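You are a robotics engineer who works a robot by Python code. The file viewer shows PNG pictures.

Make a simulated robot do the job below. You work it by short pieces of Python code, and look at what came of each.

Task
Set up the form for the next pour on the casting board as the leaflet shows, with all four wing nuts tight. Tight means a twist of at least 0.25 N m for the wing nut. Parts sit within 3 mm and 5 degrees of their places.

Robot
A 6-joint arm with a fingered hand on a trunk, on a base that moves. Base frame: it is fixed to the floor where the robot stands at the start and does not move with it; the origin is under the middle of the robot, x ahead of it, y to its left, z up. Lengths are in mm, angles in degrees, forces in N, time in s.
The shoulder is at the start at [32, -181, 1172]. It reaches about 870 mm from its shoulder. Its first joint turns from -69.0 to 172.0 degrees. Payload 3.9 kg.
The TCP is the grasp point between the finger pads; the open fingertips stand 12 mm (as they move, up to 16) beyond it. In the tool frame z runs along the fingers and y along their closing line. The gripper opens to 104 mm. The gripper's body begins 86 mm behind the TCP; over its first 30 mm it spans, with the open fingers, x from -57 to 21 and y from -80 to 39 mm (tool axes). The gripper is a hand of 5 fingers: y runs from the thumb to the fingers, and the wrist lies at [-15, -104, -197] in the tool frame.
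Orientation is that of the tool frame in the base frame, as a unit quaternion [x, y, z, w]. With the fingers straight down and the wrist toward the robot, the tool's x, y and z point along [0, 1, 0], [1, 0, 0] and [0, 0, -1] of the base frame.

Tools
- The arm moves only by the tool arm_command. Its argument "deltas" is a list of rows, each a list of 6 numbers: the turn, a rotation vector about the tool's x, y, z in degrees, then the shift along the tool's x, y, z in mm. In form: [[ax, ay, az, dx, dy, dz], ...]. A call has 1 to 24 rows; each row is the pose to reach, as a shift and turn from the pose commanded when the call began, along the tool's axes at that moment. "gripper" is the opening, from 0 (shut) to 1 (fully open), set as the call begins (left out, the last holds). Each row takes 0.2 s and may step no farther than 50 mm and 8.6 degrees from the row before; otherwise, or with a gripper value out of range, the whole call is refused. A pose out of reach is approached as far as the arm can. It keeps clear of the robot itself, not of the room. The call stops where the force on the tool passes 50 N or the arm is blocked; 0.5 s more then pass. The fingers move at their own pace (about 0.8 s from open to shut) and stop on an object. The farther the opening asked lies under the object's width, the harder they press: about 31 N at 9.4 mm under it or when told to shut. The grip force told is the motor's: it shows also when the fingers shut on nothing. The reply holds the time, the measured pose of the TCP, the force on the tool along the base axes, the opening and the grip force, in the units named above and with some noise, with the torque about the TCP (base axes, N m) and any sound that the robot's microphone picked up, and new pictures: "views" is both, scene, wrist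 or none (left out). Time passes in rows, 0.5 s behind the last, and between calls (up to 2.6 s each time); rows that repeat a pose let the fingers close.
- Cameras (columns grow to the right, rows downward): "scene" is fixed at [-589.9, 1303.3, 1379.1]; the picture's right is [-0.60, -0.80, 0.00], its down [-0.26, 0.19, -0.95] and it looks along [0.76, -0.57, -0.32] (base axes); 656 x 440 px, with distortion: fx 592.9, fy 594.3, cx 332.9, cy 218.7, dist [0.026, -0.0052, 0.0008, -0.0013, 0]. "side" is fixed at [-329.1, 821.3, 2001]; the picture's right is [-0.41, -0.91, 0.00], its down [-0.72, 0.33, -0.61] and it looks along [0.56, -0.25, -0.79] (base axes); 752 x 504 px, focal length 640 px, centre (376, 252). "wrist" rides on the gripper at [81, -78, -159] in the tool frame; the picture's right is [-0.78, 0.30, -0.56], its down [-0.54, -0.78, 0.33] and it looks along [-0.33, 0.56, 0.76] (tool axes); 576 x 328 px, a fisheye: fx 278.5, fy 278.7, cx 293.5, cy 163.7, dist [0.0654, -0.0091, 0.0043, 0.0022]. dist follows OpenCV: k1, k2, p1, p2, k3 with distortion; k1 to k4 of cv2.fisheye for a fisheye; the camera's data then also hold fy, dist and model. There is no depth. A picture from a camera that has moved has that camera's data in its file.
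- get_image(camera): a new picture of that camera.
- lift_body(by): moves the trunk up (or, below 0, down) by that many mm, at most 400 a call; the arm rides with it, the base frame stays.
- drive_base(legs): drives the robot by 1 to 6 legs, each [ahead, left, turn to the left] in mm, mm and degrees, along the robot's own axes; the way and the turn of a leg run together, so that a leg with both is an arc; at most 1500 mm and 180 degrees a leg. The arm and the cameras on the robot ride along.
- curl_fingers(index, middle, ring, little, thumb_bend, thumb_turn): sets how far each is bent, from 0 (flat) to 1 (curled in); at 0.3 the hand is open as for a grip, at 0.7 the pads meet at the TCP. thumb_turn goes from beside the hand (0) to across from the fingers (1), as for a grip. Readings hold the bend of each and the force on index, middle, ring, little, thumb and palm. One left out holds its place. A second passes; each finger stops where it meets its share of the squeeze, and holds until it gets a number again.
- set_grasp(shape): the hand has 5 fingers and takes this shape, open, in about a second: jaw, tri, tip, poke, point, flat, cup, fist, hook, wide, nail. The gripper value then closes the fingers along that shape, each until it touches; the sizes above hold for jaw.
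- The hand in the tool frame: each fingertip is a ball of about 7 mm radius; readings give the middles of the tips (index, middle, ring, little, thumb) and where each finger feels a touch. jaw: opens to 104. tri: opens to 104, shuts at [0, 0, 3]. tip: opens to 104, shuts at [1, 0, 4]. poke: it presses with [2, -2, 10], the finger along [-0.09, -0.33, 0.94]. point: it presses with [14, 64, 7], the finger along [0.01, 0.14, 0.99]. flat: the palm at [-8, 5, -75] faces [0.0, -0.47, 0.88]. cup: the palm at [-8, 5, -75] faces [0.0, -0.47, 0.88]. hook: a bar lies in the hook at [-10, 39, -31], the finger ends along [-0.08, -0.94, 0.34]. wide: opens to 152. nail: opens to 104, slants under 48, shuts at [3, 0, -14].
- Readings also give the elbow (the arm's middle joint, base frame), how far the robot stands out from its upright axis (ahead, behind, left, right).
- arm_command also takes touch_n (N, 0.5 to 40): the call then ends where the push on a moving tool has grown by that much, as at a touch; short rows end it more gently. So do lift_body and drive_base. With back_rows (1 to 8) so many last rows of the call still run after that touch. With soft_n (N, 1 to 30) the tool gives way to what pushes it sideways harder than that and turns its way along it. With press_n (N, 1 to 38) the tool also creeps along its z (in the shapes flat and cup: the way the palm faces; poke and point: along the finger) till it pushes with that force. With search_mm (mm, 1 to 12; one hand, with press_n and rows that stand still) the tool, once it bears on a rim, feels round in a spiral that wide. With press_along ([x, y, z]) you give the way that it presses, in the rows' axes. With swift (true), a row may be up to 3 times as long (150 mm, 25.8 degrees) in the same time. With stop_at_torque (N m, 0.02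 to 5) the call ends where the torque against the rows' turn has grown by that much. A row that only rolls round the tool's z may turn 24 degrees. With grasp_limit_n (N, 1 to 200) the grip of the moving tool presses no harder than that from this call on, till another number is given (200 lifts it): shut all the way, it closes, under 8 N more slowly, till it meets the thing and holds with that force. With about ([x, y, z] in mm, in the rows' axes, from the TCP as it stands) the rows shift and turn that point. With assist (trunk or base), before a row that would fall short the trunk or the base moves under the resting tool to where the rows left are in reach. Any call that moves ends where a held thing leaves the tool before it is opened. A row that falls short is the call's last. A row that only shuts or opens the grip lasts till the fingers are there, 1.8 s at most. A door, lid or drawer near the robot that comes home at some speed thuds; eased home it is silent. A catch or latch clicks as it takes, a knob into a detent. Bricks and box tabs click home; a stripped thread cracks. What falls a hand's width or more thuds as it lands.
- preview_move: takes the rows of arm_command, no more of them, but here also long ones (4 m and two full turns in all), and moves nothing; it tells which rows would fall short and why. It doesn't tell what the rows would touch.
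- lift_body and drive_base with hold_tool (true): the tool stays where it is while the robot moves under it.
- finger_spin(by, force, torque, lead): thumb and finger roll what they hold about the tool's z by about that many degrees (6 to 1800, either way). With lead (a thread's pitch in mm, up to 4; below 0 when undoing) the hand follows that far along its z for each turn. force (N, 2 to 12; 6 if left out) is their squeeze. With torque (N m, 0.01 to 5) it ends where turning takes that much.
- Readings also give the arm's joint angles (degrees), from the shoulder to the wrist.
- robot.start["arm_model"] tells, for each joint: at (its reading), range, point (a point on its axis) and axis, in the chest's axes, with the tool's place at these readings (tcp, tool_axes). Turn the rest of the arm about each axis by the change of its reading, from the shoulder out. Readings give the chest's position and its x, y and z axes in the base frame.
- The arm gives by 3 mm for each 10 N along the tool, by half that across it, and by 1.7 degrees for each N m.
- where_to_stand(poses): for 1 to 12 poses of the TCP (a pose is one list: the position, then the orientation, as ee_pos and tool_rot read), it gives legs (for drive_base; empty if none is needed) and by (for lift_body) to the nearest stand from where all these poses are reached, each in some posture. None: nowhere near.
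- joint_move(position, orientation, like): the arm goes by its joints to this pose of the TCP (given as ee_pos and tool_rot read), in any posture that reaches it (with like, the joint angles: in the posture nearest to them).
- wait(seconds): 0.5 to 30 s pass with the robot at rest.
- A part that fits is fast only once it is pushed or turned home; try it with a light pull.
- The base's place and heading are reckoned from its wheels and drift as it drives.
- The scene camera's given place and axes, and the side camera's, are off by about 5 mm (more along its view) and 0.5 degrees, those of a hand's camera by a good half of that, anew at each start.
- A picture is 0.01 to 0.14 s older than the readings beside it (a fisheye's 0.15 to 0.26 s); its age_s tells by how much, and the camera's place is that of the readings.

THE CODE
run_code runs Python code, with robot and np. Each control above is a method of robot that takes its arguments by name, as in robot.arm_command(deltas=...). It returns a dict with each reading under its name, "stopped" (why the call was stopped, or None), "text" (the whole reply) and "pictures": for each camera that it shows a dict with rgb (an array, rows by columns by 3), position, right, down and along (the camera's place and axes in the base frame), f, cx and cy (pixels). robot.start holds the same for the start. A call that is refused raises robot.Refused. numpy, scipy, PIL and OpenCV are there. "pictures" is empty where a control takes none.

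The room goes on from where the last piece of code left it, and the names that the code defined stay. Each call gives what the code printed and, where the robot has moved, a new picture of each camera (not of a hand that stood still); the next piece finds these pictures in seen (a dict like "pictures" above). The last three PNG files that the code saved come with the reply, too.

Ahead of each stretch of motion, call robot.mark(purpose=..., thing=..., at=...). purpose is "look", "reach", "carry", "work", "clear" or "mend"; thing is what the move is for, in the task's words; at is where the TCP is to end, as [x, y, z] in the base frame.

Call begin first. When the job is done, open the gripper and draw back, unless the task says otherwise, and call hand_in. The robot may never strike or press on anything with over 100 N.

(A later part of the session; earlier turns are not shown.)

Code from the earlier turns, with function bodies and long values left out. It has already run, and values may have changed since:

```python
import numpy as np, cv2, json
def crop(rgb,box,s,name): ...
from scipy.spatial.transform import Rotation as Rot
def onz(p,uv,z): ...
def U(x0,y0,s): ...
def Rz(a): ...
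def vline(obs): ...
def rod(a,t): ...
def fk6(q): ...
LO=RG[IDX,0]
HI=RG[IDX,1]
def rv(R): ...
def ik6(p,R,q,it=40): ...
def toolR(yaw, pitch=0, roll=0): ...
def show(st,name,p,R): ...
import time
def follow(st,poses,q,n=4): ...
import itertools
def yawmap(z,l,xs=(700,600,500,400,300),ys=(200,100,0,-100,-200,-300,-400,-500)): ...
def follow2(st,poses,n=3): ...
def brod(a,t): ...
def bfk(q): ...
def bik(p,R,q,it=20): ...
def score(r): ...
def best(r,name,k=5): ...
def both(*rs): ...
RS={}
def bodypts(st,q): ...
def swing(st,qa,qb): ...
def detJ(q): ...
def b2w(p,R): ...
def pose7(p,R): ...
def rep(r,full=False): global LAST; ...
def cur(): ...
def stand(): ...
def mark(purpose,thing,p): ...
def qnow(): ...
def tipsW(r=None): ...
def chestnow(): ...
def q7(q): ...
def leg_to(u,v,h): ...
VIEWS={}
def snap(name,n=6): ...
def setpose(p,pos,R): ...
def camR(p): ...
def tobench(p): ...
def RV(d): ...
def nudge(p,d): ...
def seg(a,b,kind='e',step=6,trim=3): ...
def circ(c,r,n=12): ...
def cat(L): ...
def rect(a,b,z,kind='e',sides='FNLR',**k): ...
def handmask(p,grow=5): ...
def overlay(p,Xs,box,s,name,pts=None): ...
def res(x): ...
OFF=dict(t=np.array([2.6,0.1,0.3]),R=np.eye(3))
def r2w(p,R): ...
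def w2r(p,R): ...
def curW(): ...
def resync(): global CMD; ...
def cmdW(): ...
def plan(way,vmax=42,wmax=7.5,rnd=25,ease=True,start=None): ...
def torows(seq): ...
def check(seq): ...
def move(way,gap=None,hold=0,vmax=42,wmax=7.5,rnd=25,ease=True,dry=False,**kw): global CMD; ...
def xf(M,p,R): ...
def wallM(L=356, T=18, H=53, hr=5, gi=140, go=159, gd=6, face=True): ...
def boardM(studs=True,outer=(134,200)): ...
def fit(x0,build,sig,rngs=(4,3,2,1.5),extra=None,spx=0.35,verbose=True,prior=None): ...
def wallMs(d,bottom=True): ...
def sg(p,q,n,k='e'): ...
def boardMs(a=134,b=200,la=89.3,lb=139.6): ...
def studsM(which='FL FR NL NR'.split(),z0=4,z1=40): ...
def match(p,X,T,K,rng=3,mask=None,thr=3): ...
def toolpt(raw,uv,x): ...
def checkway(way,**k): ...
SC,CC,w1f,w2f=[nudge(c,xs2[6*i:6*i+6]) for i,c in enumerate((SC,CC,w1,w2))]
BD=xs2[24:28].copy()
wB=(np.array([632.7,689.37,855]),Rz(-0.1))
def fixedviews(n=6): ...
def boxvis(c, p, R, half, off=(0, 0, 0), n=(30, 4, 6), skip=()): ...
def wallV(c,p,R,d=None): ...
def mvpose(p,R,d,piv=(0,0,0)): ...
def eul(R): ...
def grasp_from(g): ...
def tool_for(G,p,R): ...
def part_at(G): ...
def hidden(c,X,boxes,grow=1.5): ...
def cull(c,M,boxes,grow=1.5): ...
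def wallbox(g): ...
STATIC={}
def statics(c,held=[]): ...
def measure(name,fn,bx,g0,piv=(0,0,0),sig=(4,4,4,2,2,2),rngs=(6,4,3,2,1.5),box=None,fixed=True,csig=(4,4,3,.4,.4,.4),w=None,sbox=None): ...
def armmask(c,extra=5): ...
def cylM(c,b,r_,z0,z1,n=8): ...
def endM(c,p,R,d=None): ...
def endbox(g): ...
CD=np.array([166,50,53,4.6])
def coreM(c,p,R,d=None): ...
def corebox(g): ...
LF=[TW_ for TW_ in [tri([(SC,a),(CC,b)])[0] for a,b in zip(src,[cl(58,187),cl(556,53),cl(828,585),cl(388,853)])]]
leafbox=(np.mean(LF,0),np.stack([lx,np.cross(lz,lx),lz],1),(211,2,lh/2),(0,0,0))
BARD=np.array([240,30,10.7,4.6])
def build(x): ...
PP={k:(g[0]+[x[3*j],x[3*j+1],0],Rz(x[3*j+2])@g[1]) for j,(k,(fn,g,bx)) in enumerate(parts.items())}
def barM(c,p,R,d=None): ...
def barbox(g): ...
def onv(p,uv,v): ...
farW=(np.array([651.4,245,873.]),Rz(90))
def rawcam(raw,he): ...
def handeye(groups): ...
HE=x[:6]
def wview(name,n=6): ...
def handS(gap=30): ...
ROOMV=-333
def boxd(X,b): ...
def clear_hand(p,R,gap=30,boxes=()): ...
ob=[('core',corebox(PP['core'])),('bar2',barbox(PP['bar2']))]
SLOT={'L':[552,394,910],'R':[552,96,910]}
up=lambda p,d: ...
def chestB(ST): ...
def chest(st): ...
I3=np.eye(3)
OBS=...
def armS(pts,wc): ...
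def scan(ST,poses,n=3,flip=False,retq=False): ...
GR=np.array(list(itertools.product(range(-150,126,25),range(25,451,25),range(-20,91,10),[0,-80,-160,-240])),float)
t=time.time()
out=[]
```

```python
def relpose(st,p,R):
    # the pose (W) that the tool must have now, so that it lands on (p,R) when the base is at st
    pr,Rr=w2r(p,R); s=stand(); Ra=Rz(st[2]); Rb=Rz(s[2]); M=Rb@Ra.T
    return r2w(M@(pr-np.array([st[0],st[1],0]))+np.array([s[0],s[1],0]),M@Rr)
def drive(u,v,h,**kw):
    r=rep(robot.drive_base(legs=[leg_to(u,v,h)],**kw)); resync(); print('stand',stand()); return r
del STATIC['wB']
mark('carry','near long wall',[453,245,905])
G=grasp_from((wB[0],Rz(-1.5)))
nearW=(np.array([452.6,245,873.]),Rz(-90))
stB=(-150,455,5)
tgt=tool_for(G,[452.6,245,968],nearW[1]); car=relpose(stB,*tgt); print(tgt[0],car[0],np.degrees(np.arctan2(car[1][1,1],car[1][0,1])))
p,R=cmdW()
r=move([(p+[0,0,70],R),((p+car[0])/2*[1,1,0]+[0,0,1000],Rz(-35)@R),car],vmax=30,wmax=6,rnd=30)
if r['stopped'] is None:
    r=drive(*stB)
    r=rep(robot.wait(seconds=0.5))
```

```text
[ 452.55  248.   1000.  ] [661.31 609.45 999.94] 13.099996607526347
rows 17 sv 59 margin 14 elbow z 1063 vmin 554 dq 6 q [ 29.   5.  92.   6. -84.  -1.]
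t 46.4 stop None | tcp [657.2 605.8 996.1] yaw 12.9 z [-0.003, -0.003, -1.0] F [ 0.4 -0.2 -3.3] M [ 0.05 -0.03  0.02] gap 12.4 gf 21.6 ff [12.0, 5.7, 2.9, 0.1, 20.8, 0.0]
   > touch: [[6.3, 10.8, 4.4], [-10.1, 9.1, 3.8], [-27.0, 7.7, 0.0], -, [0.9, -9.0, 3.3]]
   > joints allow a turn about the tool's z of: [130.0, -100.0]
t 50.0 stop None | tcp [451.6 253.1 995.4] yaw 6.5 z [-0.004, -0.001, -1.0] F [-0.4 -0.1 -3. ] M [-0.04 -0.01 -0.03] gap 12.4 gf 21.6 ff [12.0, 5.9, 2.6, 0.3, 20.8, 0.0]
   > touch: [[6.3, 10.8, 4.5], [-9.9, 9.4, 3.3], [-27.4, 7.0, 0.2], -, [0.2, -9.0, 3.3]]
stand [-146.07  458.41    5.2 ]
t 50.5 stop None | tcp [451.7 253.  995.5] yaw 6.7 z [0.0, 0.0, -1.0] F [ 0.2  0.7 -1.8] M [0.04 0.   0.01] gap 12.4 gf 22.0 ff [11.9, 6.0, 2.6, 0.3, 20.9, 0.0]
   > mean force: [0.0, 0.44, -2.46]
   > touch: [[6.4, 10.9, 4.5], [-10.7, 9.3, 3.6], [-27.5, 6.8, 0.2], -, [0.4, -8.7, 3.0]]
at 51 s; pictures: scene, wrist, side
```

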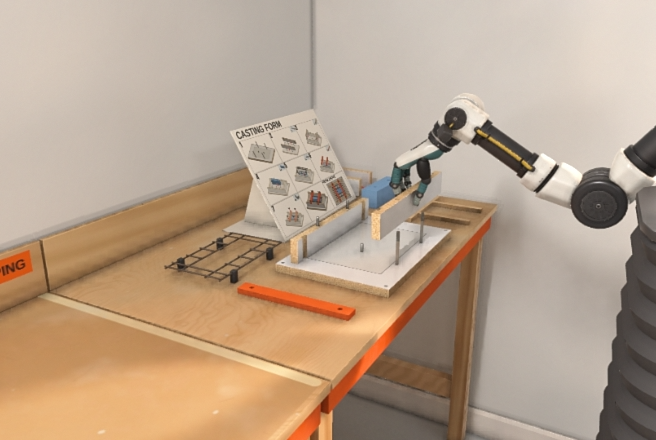

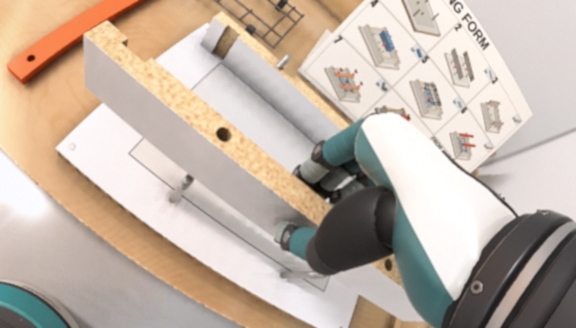

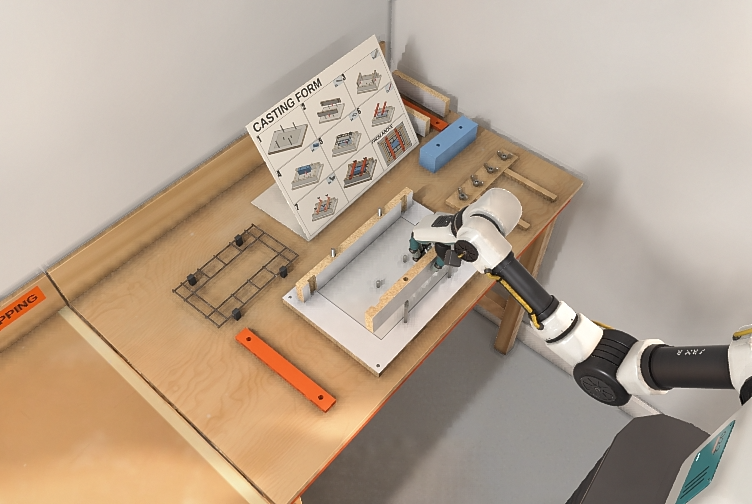

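```python
STATIC['bar1']=(barM,PP['bar1'],barbox)
def register(name,held=None,rngs=(10,7,5,3,2,1.5),sig=(8,8,2,.6,.6,.6),show=True,w=None):
    # fit the wrist camera to the static things, then put the difference into OFF (shift and yaw)
    w=w or wview(name); hb=[held] if held else []
    x=np.zeros(6)
    for it in range(2):
        st=statics(nudge(w,x),hb); x,sd=fit(x,lambda y:[(nudge(w,y),st)],sig,rngs=rngs if it==0 else (2,1.5),verbose=it==1,prior=np.zeros(6))
    wf=nudge(w,x); D=camR(wf)@camR(w).T; yaw=np.degrees(rv(D))[2]; pT=curW()[0]
    pT2=wf['position']+D@(pT-w['position']); Ry=Rz(yaw)
    OFF['R']=Ry@OFF['R']; OFF['t']=OFF['t']+(pT2-curW()[0])
    print('reg: tcp shift',(pT2-pT).round(1),'rot',np.degrees(rv(D)).round(2),'OFF',OFF['t'],np.degrees(rv(OFF['R'])))
    VIEWS[name]=wf
    if show: overlay(wf,[(st[0],(0,0,255))],(0,0,576,328),2.2,'a.png')
    return wf
wf=register('v8',wallbox(part_at(G)))
wf,g=measure('v8',wallV,wallbox,part_at(G),piv=(0,0,32),w=wf,sig=(4,4,4,4,3,3),rngs=(8,6,4,3,2,1.5))
print([ (g[0]+g[1]@np.array([s*75,0,0])).round(2) for s in(1,-1)])
```

```text
n,med px [(205, 0.11)]
reg: tcp shift [ 1.2 -4.4  1.7] rot [-0.02  0.62 -0.34] OFF [ 5.23 -3.69  6.06] [-0.04 -0.04 -0.28]
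n,med px [(208, 0.16), (72, 0.14), (69, 0.16), (75, 0.14)]
cam [-1.64 -0.52 -1.53  0.32  0.15  0.15] part [455.8  245.16 969.03] ypr [-90.8  -1.3  -1.5] sd [0.12 0.14 0.18 0.06 0.1  0.04]
[array([454.75, 170.18, 970.73]), array([456.85, 320.13, 967.32])]
at 51 s; pictures: a.png, b.png
```

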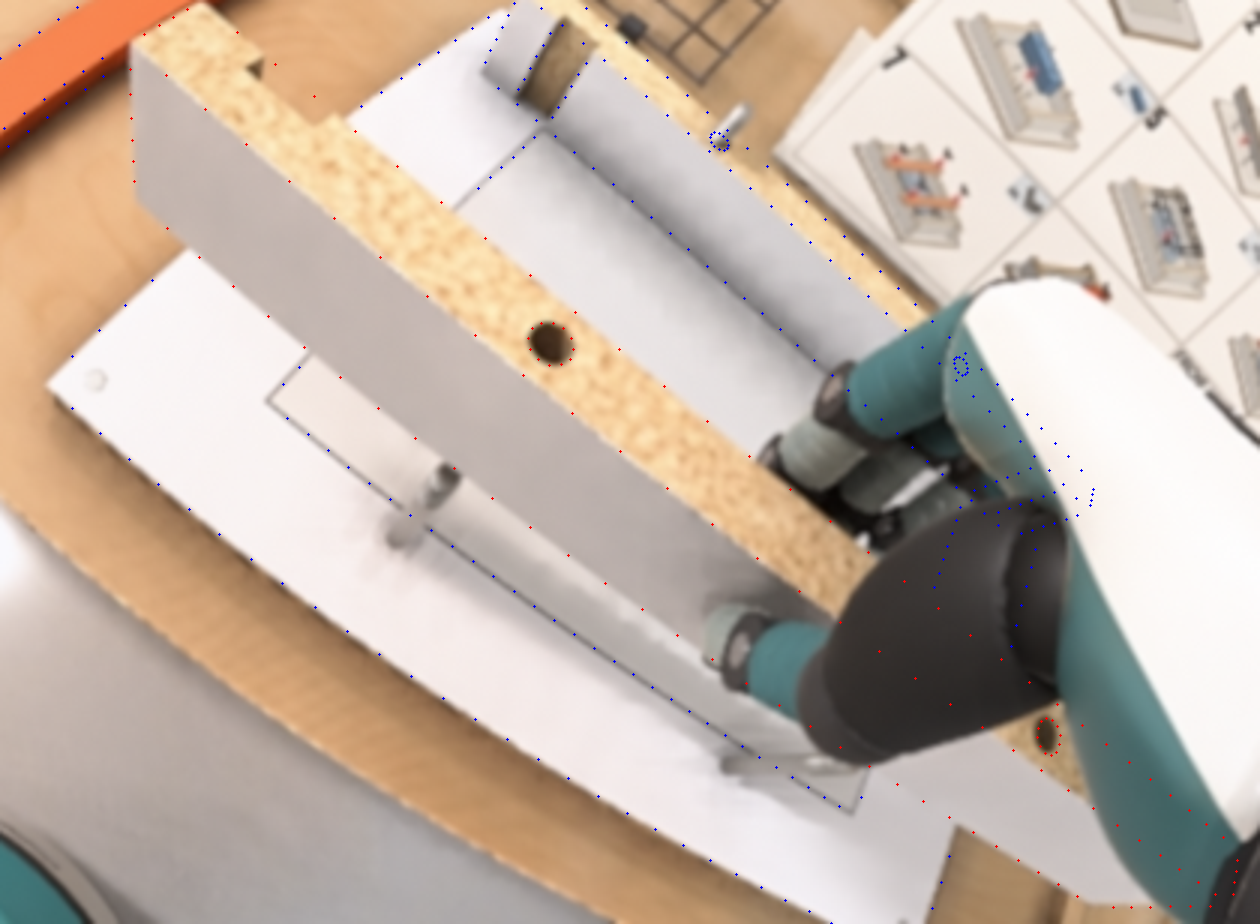

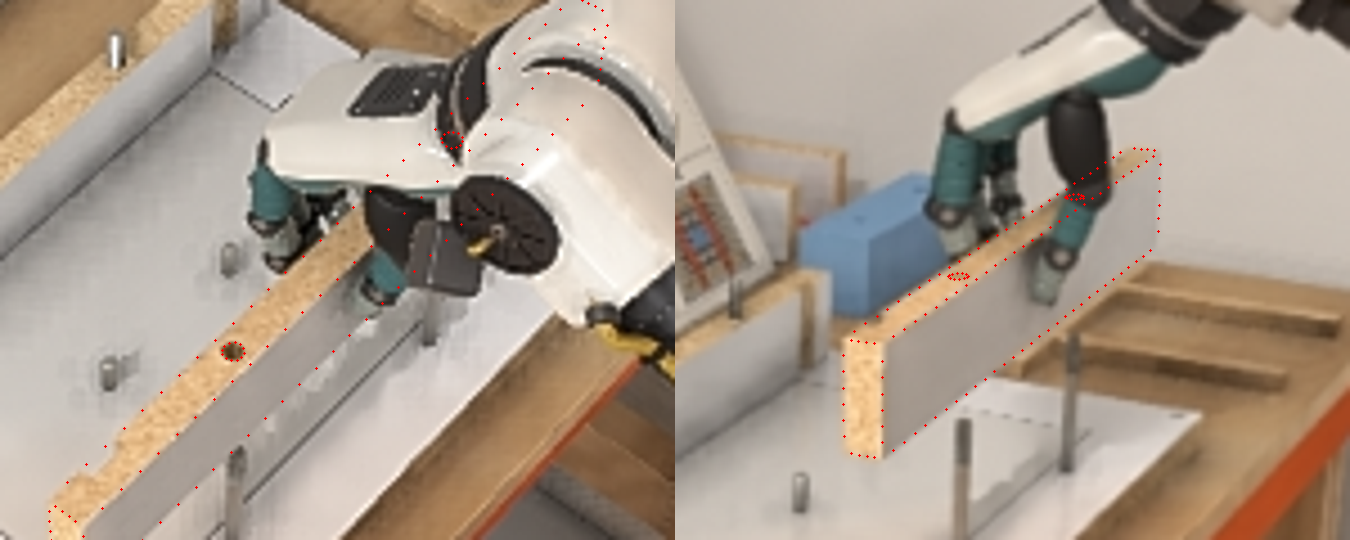

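```python
def refit(keys,w,held=None,tilt=.5):
    cams=[w]+list(fixedviews()); hb=[held] if held else []
    boxes={k:v[2](v[1]) for k,v in STATIC.items() if v[2]}
    bd=cull(w,boardMs(*BD),list(boxes.values())+hb,3); mods={}
    for k in keys:
        fn,g,bx=STATIC[k]
        for i,c in enumerate(cams):
            m=fn(c,*g); kk=~hidden(c,xf(m,*g)[0],[b for n,b in boxes.items() if n!=k]+hb,1); mods[k,i]=tuple(a[kk] for a in m)
    def build(x):
        c=nudge(w,x[:6]); out=[(c,bd)]
        for j,k in enumerate(keys):
            g=mvpose(*STATIC[k][1],x[6+6*j:12+6*j])
            out+=[(cc_,xf(mods[k,i],*g)) for i,cc_ in enumerate([c]+cams[1:]) if len(mods[k,i][0])]
        return out
    x,sd=fit(np.zeros(6+6*len(keys)),build,[2,2,2,.3,.3,.3]+[2,2,tilt,tilt,tilt,1]*len(keys),rngs=(3,2,1.5),verbose=False)
    for j,k in enumerate(keys):
        g=mvpose(*STATIC[k][1],x[6+6*j:12+6*j]); STATIC[k]=(STATIC[k][0],g,STATIC[k][2]); print(k,g[0],eul(g[1]))
    return nudge(w,x[:6])
wf=refit(['far'],wf,wallbox(g))
wf,g=measure('v8',wallV,wallbox,g,piv=(0,0,32),w=wf,rngs=(2,1.5))
G=grasp_from(g)
r=move([tool_for(G,[452.6,245,952.5],nearW[1])],vmax=8,hold=3)
wf,g=measure('v9',wallV,wallbox,part_at(G),piv=(0,0,32),rngs=(4,3,2,1.5))
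print([ (g[0]+g[1]@np.array([s*75,0,0])).round(2) for s in(1,-1)])
```

```text
far [649.63 244.55 873.57] [89.94  0.22  2.  ]
n,med px [(214, 0.19), (74, 0.15), (69, 0.17), (75, 0.15)]
cam [-1.48 -0.74 -1.06  0.3   0.08  0.18] part [455.77 245.37 969.1 ] ypr [-90.76  -1.24  -1.51] sd [0.11 0.14 0.17 0.05 0.1  0.03]
rows 7 sv 102 margin 28 elbow z 1054 vmin 257 dq 1 q [ 26.   6.  93.   8. -81.  -1.]
t 52.0 stop None | tcp [447.  252.8 980.1] yaw 7.3 z [0.025, 0.021, -0.999] F [-0.6 -0.2 -1.9] M [-0.01  0.04 -0.02] gap 12.4 gf 22.0 ff [11.9, 5.9, 2.6, 0.3, 20.8, 0.0]
   > mean force: [-0.01, -0.18, -2.67]
   > touch: [[6.2, 11.1, 4.1], [-10.5, 9.5, 4.6], [-26.4, 7.0, 0.4], -, [0.0, -8.9, 3.0]]
   > joints allow a turn about the tool's z of: [130.0, -100.0]
n,med px [(204, 0.15), (73, 0.18), (66, 0.15), (74, 0.14)]
cam [-0.64  0.77 -0.95 -0.09 -0.03 -0.13] part [452.94 245.61 952.56] ypr [-90.19  -0.03   0.08] sd [0.11 0.14 0.17 0.05 0.1  0.03]
[array([452.69, 170.61, 952.59]), array([453.19, 320.61, 952.53])]
at 52 s; pictures: scene, wrist, side, a.png, b.png
```

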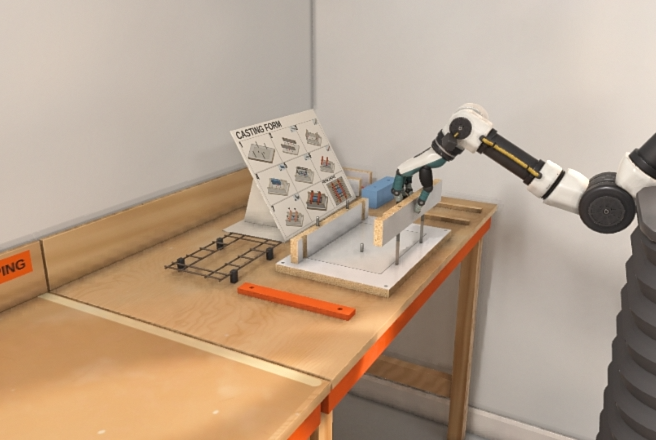

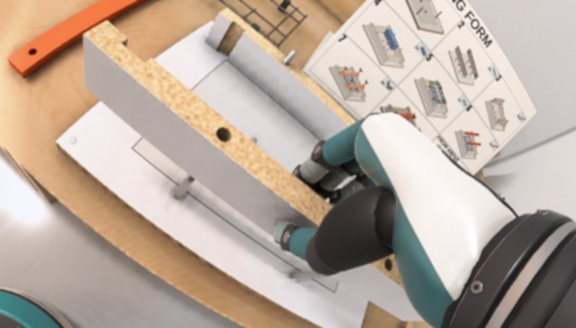

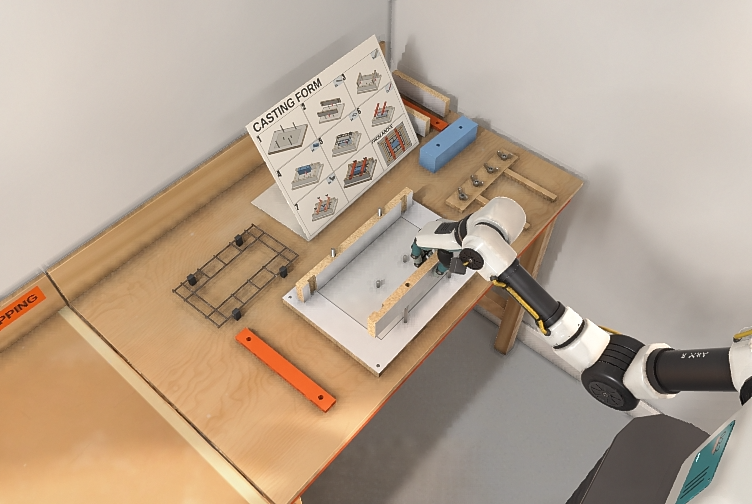

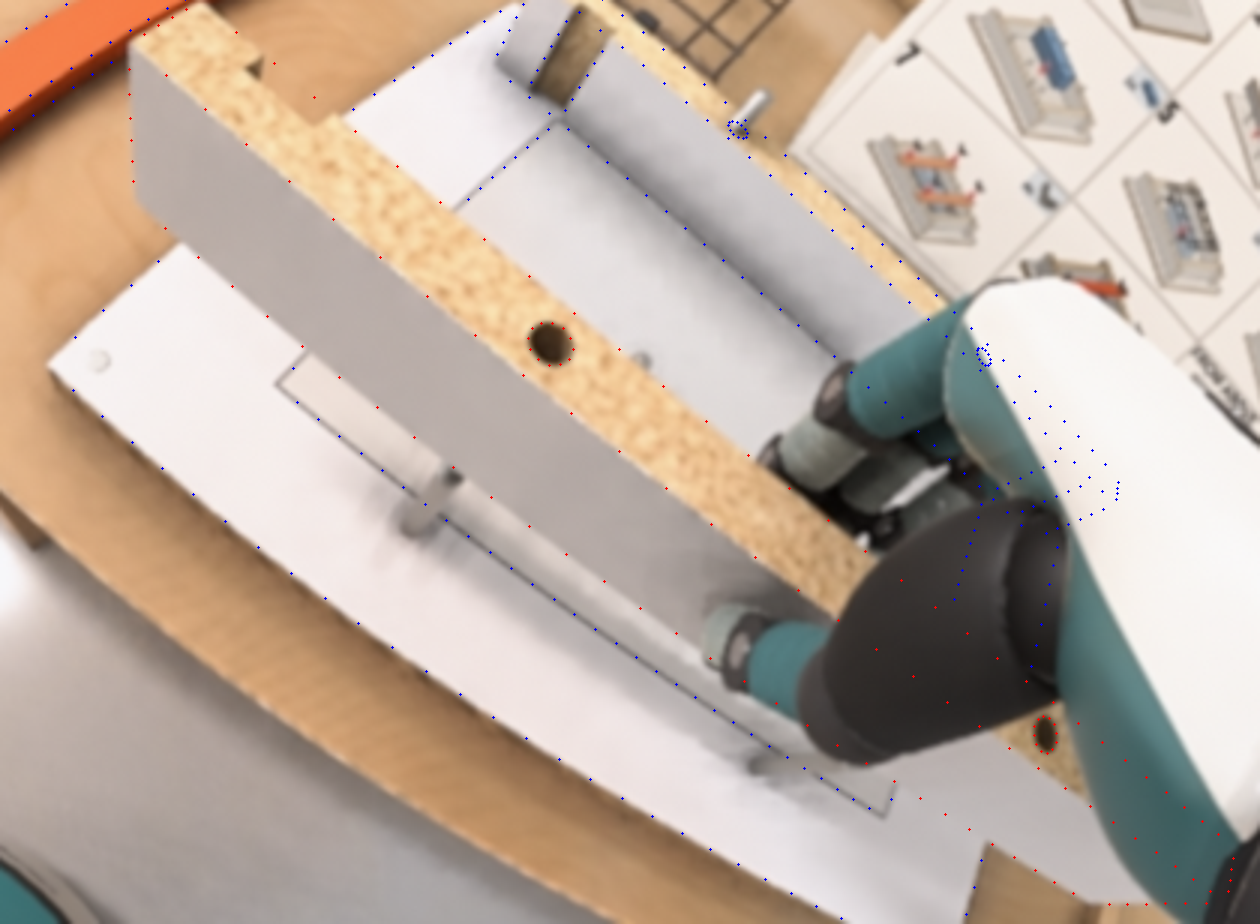

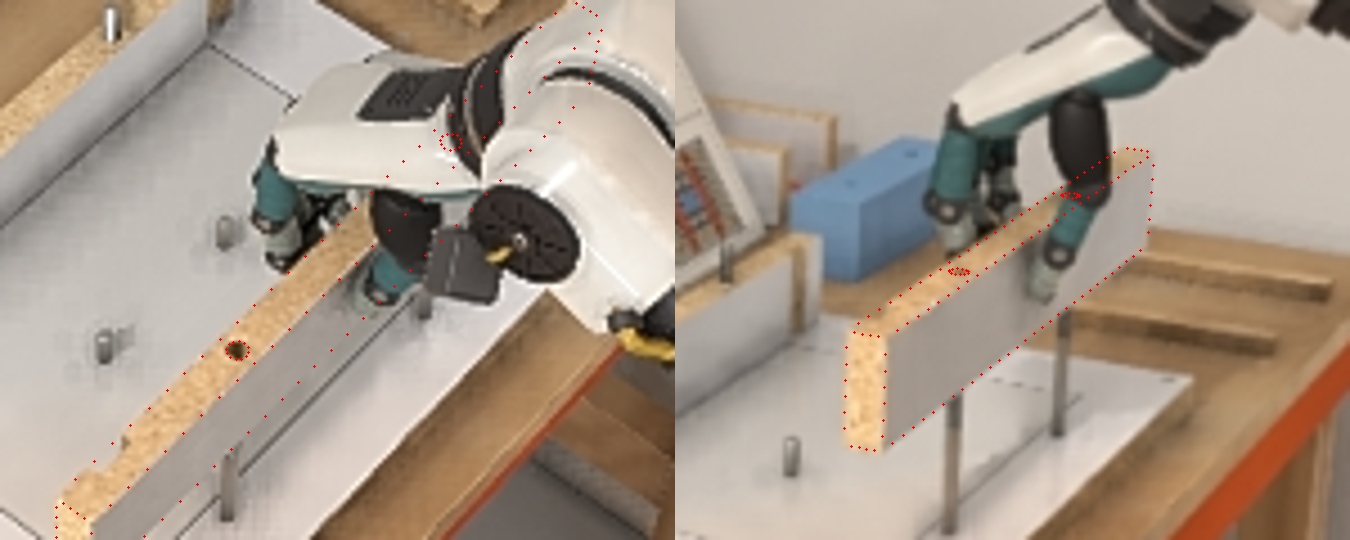

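```python
G=grasp_from(g)
r=move([tool_for(G,[452.6,245,951],nearW[1]),tool_for(G,[452.6,245,936],nearW[1])],vmax=2.5,rnd=0,ease=False,touch_n=4)
if r['stopped'] is None and abs(r['wrist_force'][2]+2.6)<2.5:
    r=move([tool_for(G,[452.6,245,870.5],nearW[1])],vmax=5,ease=False,touch_n=6)
print(part_at(G)[0])
```

```text
rows 7 sv 103 margin 29 elbow z 1051 vmin 256 dq 1 q [ 25.   6.  91.   8. -78.  -2.]
t 53.9 stop None | tcp [446.2 250.1 962.5] yaw 7.5 z [0.025, 0.023, -0.999] F [ 1.   0.4 -2.3] M [ 0.02  0.   -0.04] gap 12.3 gf 21.6 ff [11.8, 5.4, 2.1, 0.1, 18.8, 0.0]
   > touch: [[6.5, 10.1, 4.1], [-9.3, 9.4, 4.0], [-27.1, 7.2, -1.0], -, [-0.6, -9.3, 2.5]]
   > joints allow a turn about the tool's z of: [130.0, -100.0]
rows 14 sv 102 margin 28 elbow z 1043 vmin 257 dq 1 q [ 22.   5.  83.   8. -67.  -3.]
t 57.0 stop None | tcp [447.  250.8 902.3] yaw 7.6 z [0.026, 0.022, -0.999] F [ 0.7 -0.3  2.8] M [ 0.01  0.02 -0.02] gap 12.1 gf 22.0 ff [12.7, 6.0, 2.3, 0.1, 20.0, 0.0]
   > touch: [[5.3, 11.4, 4.3], [-9.3, 9.0, 4.2], [-27.7, 6.1, -0.6], -, [-0.5, -9.2, 2.9]]
   > joints allow a turn about the tool's z of: [120.0, -80.0]
[452.6 245.  870.5]
at 57 s; pictures: scene, wrist, side
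```

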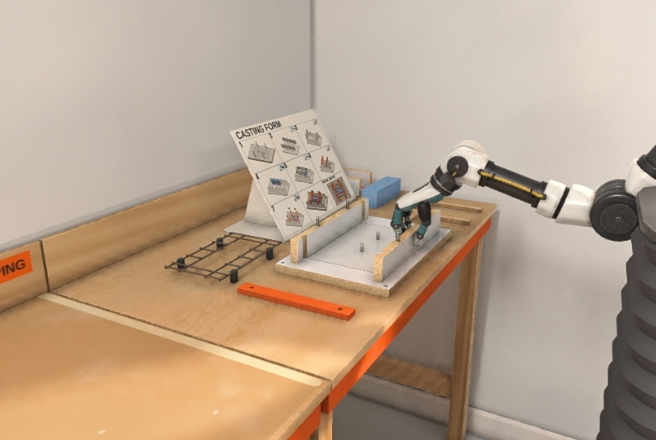

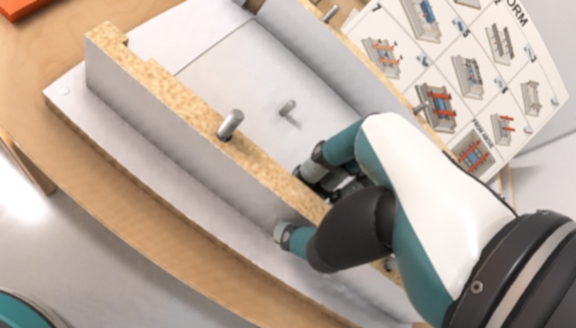

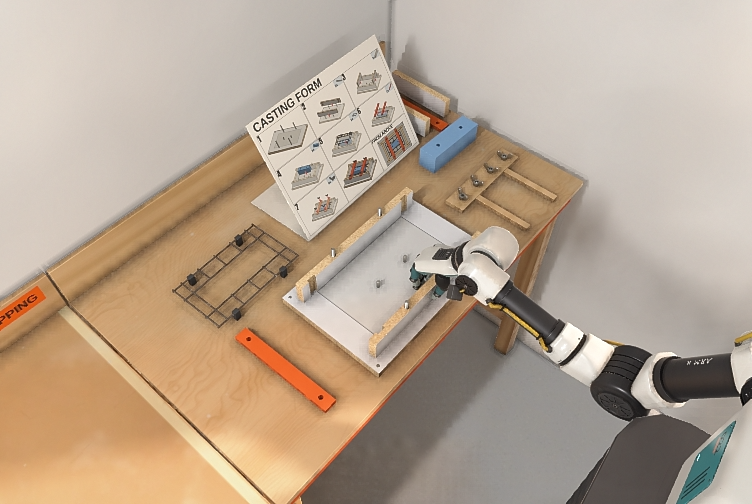

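```python
STATIC['near']=(wallV,nearW,wallbox); STATIC['far']=(wallV,farW,wallbox)
s_,c_=fixedviews()
crop(s_['rgb'],(505,310,585,390),12,'a.png'); crop(c_['rgb'],(465,385,545,440),12,'b.png')
crop(SC['rgb'],(360,0,420,80),12,'c.png')
```

```text
at 57 s; pictures: a.png, b.png, c.png
```

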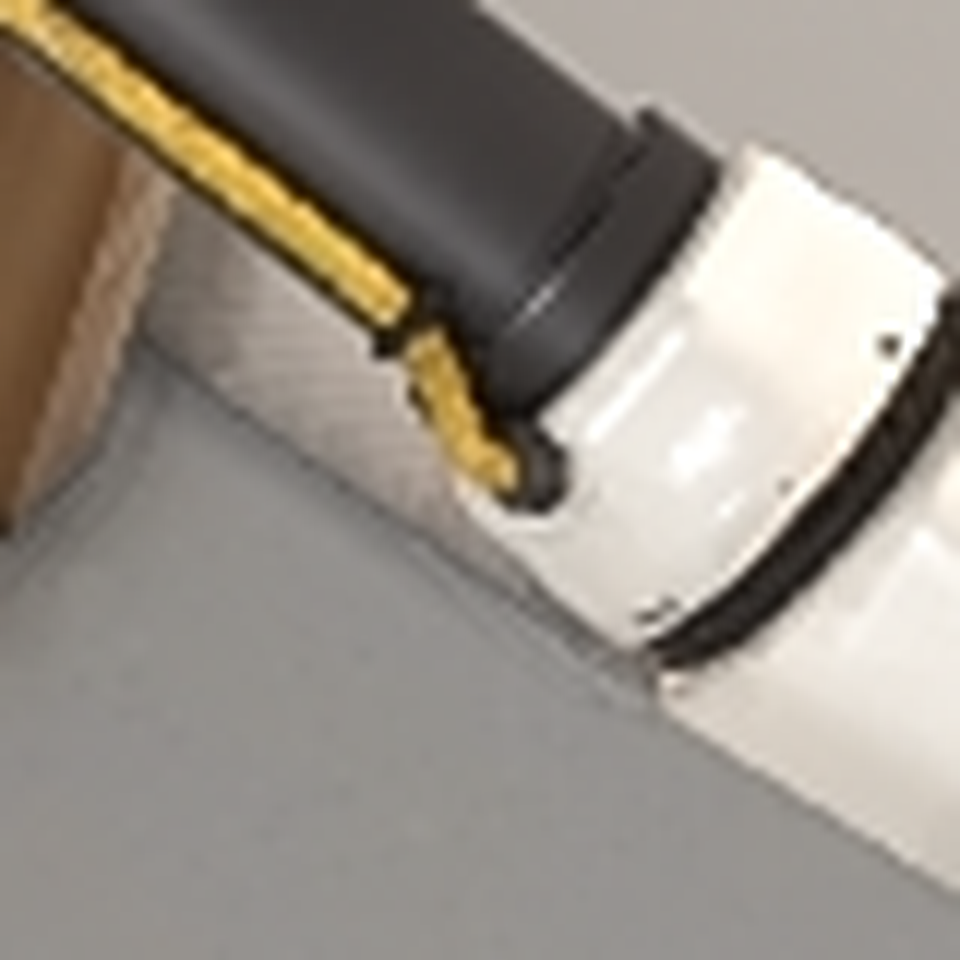

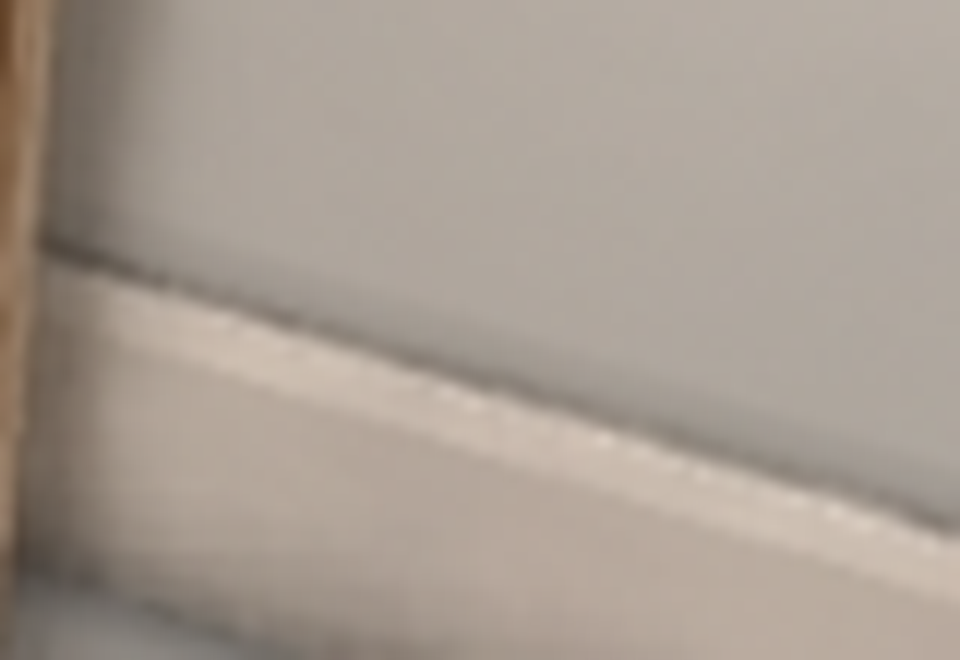

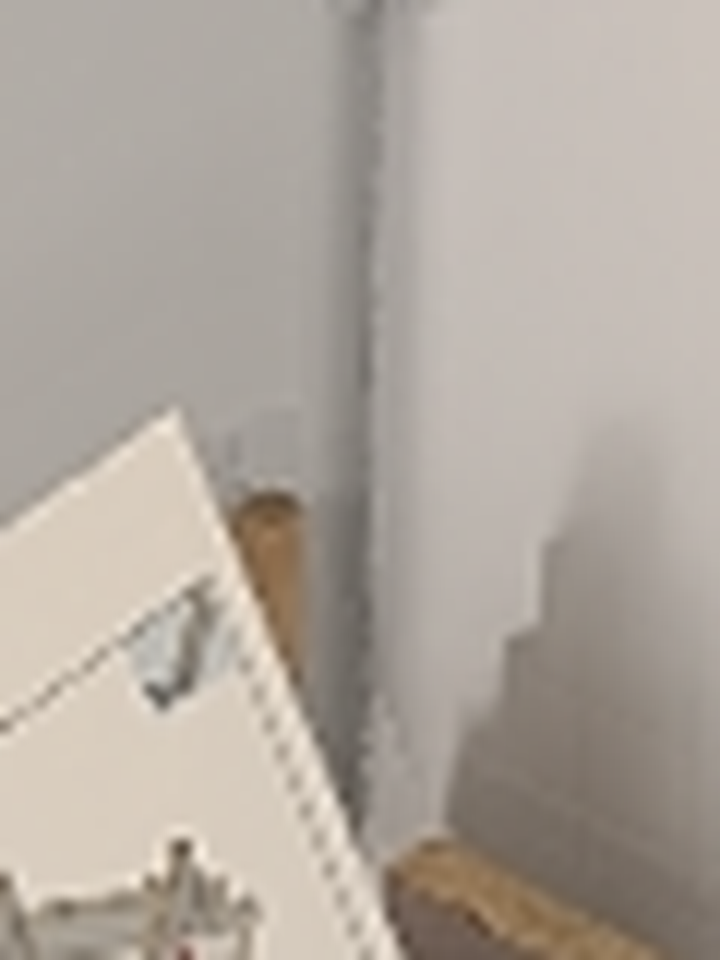

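```python
k=U(465,385,12); k2=U(505,310,12)
a=onz(CC,k(200,630),0); a2=onz(SC,k2(300,460),0); print(a,a2)
vf=(a[1]+a2[1])/2; t_=onv(CC,k(500,458),vf); print(t_,onz(CC,k(500,398),t_[2]))
print('corner',vline([(SC,U(360,0,12)(374,300)),(CC,(312.5,50))]))
GR=np.array(list(itertools.product((75,100,125),range(25,251,25),range(5,46,5),[0,-40,-80,-120,-160])),float)
Re1=toolR(-86,28,22); Re2=toolR(-86,28,0)
r1=scan(GR,[([868,-169,896],Re1),([858,-180,955],Re1),([760,-200,1000],Re1)]); r2=scan(GR,[([880,-269,895],Re2),([860,-255,950],Re2),([760,-230,1000],Re2)])
best(r1,'e1',6);best(r2,'e2',6);best(both(r1,r2),'both',8)
```

```text
[ 365.73 -326.82    0.  ] [ 362.16 -323.89   -0.  ]
[ 287.96 -325.36   89.22] [ 294.01 -352.03   89.22]
corner [1041.17 -332.31]
e1 313
    [125.  25.  15. -40.] sv76 mg16 cl70
    [125.  50.  15. -40.] sv75 mg17 cl67
    [125.  75.  15. -40.] sv73 mg19 cl66
    [125. 100.  10. -80.] sv73 mg15 cl72
    [125. 100.  15. -40.] sv70 mg21 cl65
    [125. 100.  15. -80.] sv70 mg15 cl58
e2 234
    [125.  50.  25. -40.] sv65 mg13 cl40
    [125.  75.  25. -40.] sv62 mg14 cl39
    [125.  25.  25. -40.] sv67 mg12 cl40
    [125.  25.  15. -80.] sv61 mg15 cl37
    [125.  50.  15. -80.] sv60 mg15 cl36
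    [125. 100.  25. -40.] sv58 mg16 cl37
both 132
    [125.  75.  15. -80.] sv57 mg12 cl35
    [125.  50.  15. -80.] sv60 mg11 cl36
    [125. 100.  15. -80.] sv53 mg15 cl34
    [ 125.  125.   15. -120.] sv58 mg11 cl30
    [ 125.  125.   10. -120.] sv50 mg10 cl31
    [125.  25.  20. -40.] sv56 mg15 cl30
    [125.  25.  15. -80.] sv61 mg10 cl37
    [100.  25.  20. -80.] sv49 mg11 cl38
at 57 s; pictures: none, as the robot has not moved
```

```python
GR=np.array(list(itertools.product((100,115,130),range(25,251,25),range(5,51,5),[0])),float)
for pt in (28,32):
    Re1=toolR(-86,pt,22); Re2=toolR(-86,pt,0)
    r1=scan(GR,[([866,-169,896],Re1),([858,-180,955],Re1),([760,-200,1000],Re1)]); r2=scan(GR,[([878,-269,895],Re2),([860,-255,950],Re2),([760,-230,1000],Re2)])
    best(r1,'e1 %d'%pt,4);best(r2,'e2',4)
GR=np.array(list(itertools.product(range(-200,126,25),range(25,601,25),range(-20,61,10),[0])),float)
for s in 'RL':
    rr=[]
    for rl in (0,22):
        R=toolR(-86,30,rl); rr.append(scan(GR,[(SLOT[s],R),(up(SLOT[s],100),R)]))
    r_=both(*rr); sc_=score(r_); print(s,(sc_>12).sum())
    d=np.linalg.norm(GR[:,:2]-[125,50],axis=1)+4*np.abs(GR[:,2]-25); 
    for th in (10,13,16):
        i=np.argmin(np.where(sc_>th,d,1e9)); print('  ',th,GR[i],'sv%.0f mg%.0f cl%.0f'%(r_[0][i],r_[1][i],r_[2][i]))
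```

```text
e1 28 41
    [130.  25.  15.   0.] sv64 mg23 cl70
    [130.  50.  15.   0.] sv63 mg24 cl70
    [115.  25.  20.   0.] sv63 mg23 cl42
    [115.  50.  20.   0.] sv62 mg24 cl40
e2 23
    [130.  25.  25.   0.] sv54 mg18 cl46
    [130.  50.  25.   0.] sv52 mg19 cl45
    [130.  75.  25.   0.] sv48 mg20 cl44
    [115.  25.  30.   0.] sv51 mg16 cl27
e1 32 60
    [130.  25.  15.   0.] sv74 mg27 cl65
    [130.  50.  15.   0.] sv74 mg28 cl64
    [130.  75.  15.   0.] sv72 mg29 cl62
    [130. 100.  15.   0.] sv69 mg31 cl62
e2 29
    [130.  25.  25.   0.] sv60 mg21 cl51
    [130.  50.  25.   0.] sv59 mg22 cl48
    [130.  75.  25.   0.] sv56 mg23 cl44
    [130. 100.  25.   0.] sv51 mg25 cl40
R 6
   10 [-100.   25.   30.    0.] sv64 mg12 cl30
   13 [-200.   25.  -20.    0.] sv-1 mg1000000000 cl1000000000
   16 [-200.   25.  -20.    0.] sv-1 mg1000000000 cl1000000000
L 161
   10 [-75. 225.  40.   0.] sv53 mg12 cl68
   13 [-75. 250.  40.   0.] sv66 mg13 cl68
   16 [-75. 400.  30.   0.] sv94 mg16 cl70
at 57 s; pictures: none, as the robot has not moved
```

```python
def allclear(Rc,pc,q,gap=30,extra=()):
    tp,tR,pts_,ax,wc=fk6(q); p,R=r2w(Rc@tp+pc,Rc@tR)
    o=clear_hand(p,R,gap,list(extra)); X,r_=armS(pts_[None],wc[None]); X=X[0]@Rc.T+pc+OFF['t']
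    o['armroom']=round(float((X[:,1]-ROOMV-r_).min())); o['arm']=round(float(min((boxd(X,b)-r_).min() for b in OBS))); return o
def mins(L): return {k:min(o[k] for o in L) for k in L[0]}
FORM=('form',(np.array([552,245,910.]),I3,(110,180,40),(0,0,0)))
def simdrive(q,st0,st1,gap=30,extra=(FORM,)):
    d=Rz(st0[2]).T[:2,:2]@(np.array(st1[:2])-np.array(st0[:2])); th=np.radians(st1[2]-st0[2])+1e-6
    V=lambda t:np.array([[np.sin(t),-(1-np.cos(t))],[1-np.cos(t),np.sin(t)]])/th
    d=np.linalg.solve(V(th),d); L=[];path=[]
    for s in np.linspace(0,1,15):
        xy=np.array(st0[:2])+Rz(st0[2])[:2,:2]@V(th*s)@d; st=(xy[0],xy[1],st0[2]+np.degrees(th*s),0); path.append(xy)
        L.append(allclear(*chest(st),q,gap,extra))
    path=np.array(path); return mins(L),'umax %.0f vmin %.0f'%(path[:,0].max(),path[:,1].min())
def simway(way,gap=30,extra=(FORM,),st=None,q=None,start=None,**k):
    seq=plan(way,vmax=15,wmax=3,start=start,**k); Rc,pc=chestnow() if st is None else chest(st); q=qnow() if q is None else q; L=[]
    for p,R in seq:
        q,e,sv=ik6(Rc.T@(p-pc),Rc.T@R,q,25); o=allclear(Rc,pc,q,gap,extra); o['sv']=round(sv); o['mg']=round(min((q-LO).min(),(HI-q).min())); o['err']=-round(e); L.append(o)
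    return mins(L),q
stE=(125,55,25,0); Re2=toolR(-86,30,0)
pre=([760,-225,1000],Re2); car=relpose(stE,*pre); print(car[0])
p,R=cmdW()
way=[(p+[0,0,55],R),(p+[-15,-50,95],Rz(-25)@R),car]
m,q=simway(way,extra=[]); print(m,q); print(simdrive(q,stand(),stE))
print(simway([([850,-262,945],Re2),([880,-269,925],Re2),([880,-269,895],Re2)],28,[('e1',endbox(PP['e1'])),('core',corebox(PP['core'])),('bar2',barbox(PP['bar2']))],stE,q,w2r(*pre)))
move(way,dry=True)
```

```text
[359.28 -17.48 999.56]
{'leaf': 270, 'room': 271, 'table': 44, 'armroom': 401, 'arm': 131, 'sv': 88, 'mg': 21, 'err': 0} [ 12.31  26.82  94.85 -17.98 -94.02 114.62]
({'leaf': 94, 'room': 58, 'table': 128, 'form': 97, 'armroom': 66, 'arm': 113}, 'umax 125 vmin 55')
({'leaf': 45, 'room': 10, 'table': 20, 'e1': 47, 'core': 61, 'bar2': 23, 'armroom': 60, 'arm': 45, 'sv': 48, 'mg': 23, 'err': 0}, array([ 37.22,  24.11,  33.77, -27.23, -55.37, 121.47]))
rows 18 sv 88 margin 21 elbow z 1036 vmin 135 dq 8 q [ 12.  27.  95. -18. -94. 115.]
every row is in reach
fingertips at the last pose, as now bent (base frame): [[339.0, 122.0, 993.0], [324.0, 122.0, 985.0], [308.0, 120.0, 980.0], [289.0, 118.0, 983.0], [328.0, 150.0, 991.0]]
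at 57 s; pictures: scene, wrist, side
```

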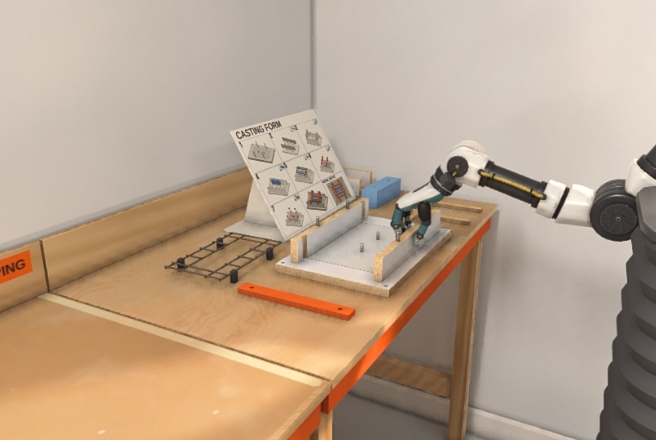

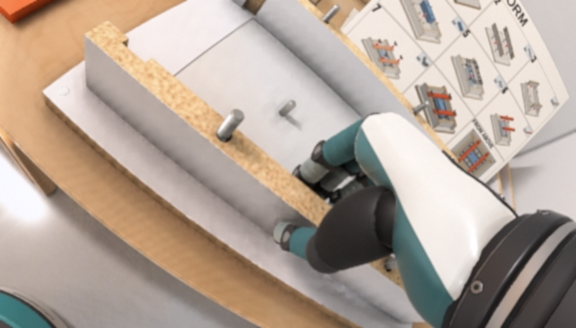

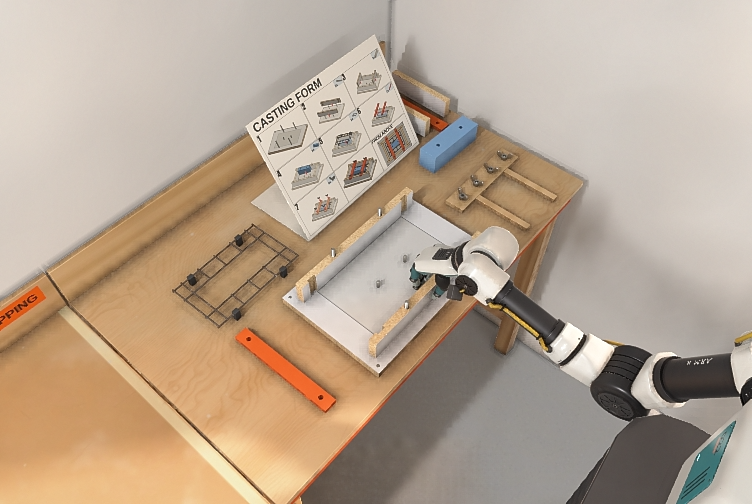

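```python
def release(gap,dz=2):
    p,R=cmdW(); return move([(p+[0,0,dz],R)],gap=gap,vmax=max(dz,1),ease=False)
p,R=cmdW()
mark('clear','near long wall',p+[0,0,55])
r=release(32)
mark('reach','right end wall',[880,-269,895])
r=move(way,vmax=38,wmax=7.5,rnd=25)
if r['stopped'] is None:
    r=drive(*stE[:3]); r=rep(robot.wait(seconds=0.5))
```

```text
rows 1 sv 102 margin 28 elbow z 1044 vmin 259 dq 1 q [ 23.   5.  83.   8. -67.  -3.]
t 57.7 stop None | tcp [446.6 249.8 900.1] yaw 7.7 z [0.022, 0.021, -1.0] F [-0.2 -0.2 -1. ] M [0.02 0.   0.  ] gap 19.2 gf 0.0 ff [0.0, 0.0, 0.1, 0.0, 0.0, 0.1]
   > joints allow a turn about the tool's z of: [120.0, -80.0]
rows 18 sv 88 margin 21 elbow z 1035 vmin 135 dq 8 q [ 12.  27.  95. -18. -94. 114.]
t 62.4 stop None | tcp [356.  -16.1 991.7] yaw -105.3 z [0.484, -0.132, -0.865] F [-0.3  0.1  0.3] M [ 0.   -0.02  0.03] gap 31.4 gf 0.0 ff [0.1, 0.1, 0.0, 0.0, 0.1, 0.0]
   > joints allow a turn about the tool's z of: [40.0, -110.0]
t 65.9 stop None | tcp [ 753.4 -222.6  993. ] yaw -85.6 z [0.5, 0.041, -0.865] F [-0.4 -0.6  0.1] M [-0.01 -0.    0.01] gap 31.4 gf 0.1 ff [0.0, 0.1, 0.1, 0.0, 0.0, 0.1]
stand [118.9   48.55  24.8 ]
t 66.4 stop None | tcp [ 753.4 -220.7  993.1] yaw -85.6 z [0.5, 0.041, -0.865] F [ 1.  -0.   1.5] M [-0.    0.01 -0.05] gap 31.4 gf 0.1 ff [0.0, 0.0, 0.1, 0.0, 0.0, 0.0]
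   > mean force: [-0.04, -0.16, 0.1]
at 66 s; pictures: scene, wrist, side
```

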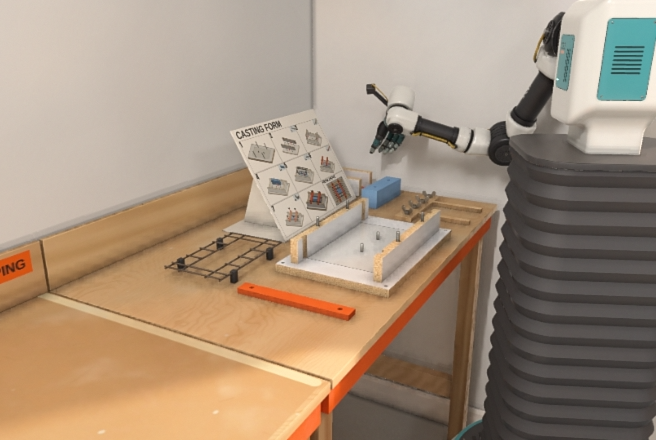

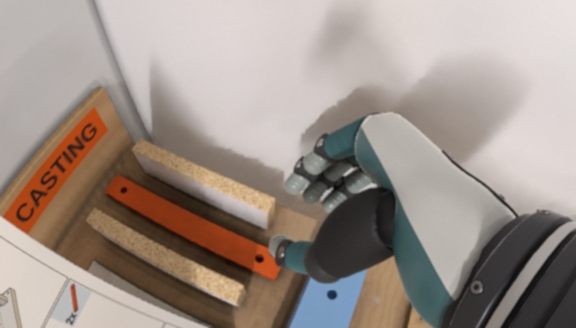

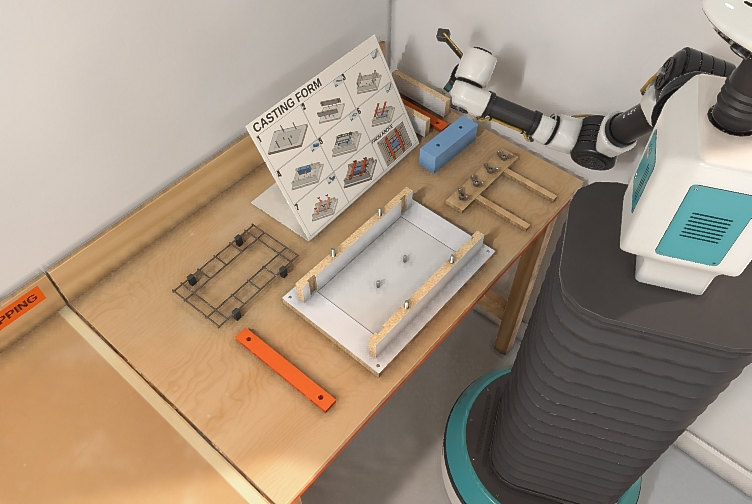

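```python
HE[2]=0.0; OFF['t'][2]=2.0
w=wview('v10')
names2=['e1','e2','bar2','core']; FN={'e1':(endM,endbox),'e2':(endM,endbox),'bar2':(barM,barbox),'core':(coreM,corebox)}
def vis(c,k):
    return ~hidden(c,xf(FN[k][0](c,*PP[k]),*PP[k])[0],[leafbox]+[FN[n][1](PP[n]) for n in names2 if n!=k],2)
def stat2(c): return cat([tuple(a[vis(c,k)] for a in xf(FN[k][0](c,*PP[k]),*PP[k])) for k in names2])
st=stat2(w)
xc,sd=fit(np.zeros(6),lambda y:[(nudge(w,y),st)],(10,10,1.5,.3,.3,.5),rngs=(10,7,5,3,2)); print(xc)
cams=[SC,CC,w]; keep={(k,i):vis(c,k) for k in names2 for i,c in enumerate(cams)}
def build(x):
    out=[]; cs=[SC,CC,nudge(w,x[:6])]
    for j,k in enumerate(names2):
        d={'e':[x[18],x[19],53.1],'c':list(CD),'b':list(BARD)}[k[0]]; g=PP[k]
        g2=(g[0]+[x[6+3*j],x[7+3*j],0],Rz(x[8+3*j])@g[1])
        for i,c in enumerate(cs):
            m=xf(FN[k][0](cams[i],*g,d),*g2)
            if len(m[0])==len(keep[k,i]) and keep[k,i].sum()>3: out.append((c,tuple(a[keep[k,i]] for a in m)))
    return out
x,sd=fit(np.concatenate([xc,np.zeros(12),[190,18.8]]),build,[10,10,1.5,.3,.3,.5]+[3,3,1]*4+[4,1],rngs=(4,3,2,1.5),prior=np.concatenate([np.zeros(18),[190,18.8]])); print(x[:6],x[6:18].reshape(4,3),x[18:],sd)
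ms=build(x); wf=nudge(w,x[:6])
overlay(wf,[(m[0],(0,0,255)) for c,m in ms if c['model' if 'model' in c else 'f']=='fisheye']+[(np.concatenate([sg(LF[1],LF[2],30)[0]]),(255,0,0))],(0,100,400,328),3.2,'a.png')
```

```text
n,med px [(278, 0.34)]
[ 3.97 -1.6   1.46 -0.25  0.24  0.01]
n,med px [(35, 0.11), (23, 0.2), (82, 0.28), (77, 0.19), (32, 0.26), (80, 0.25), (37, 0.09), (75, 0.1), (131, 0.08), (124, 0.17), (24, 0.12)]
[ 4.28  0.59  0.98  0.11  0.45 -0.17] [[-0.17  0.03  0.21]
 [-1.41  0.35 -0.54]
 [-0.44  0.2   0.27]
 [-0.19  0.01 -0.07]] [189.18  17.84] [0.66 0.61 0.5  0.12 0.11 0.1  0.23 0.19 0.1  0.27 0.17 0.12 0.3  0.18 0.1  0.1  0.17 0.09 0.35 0.11]
at 66 s; pictures: a.png
```

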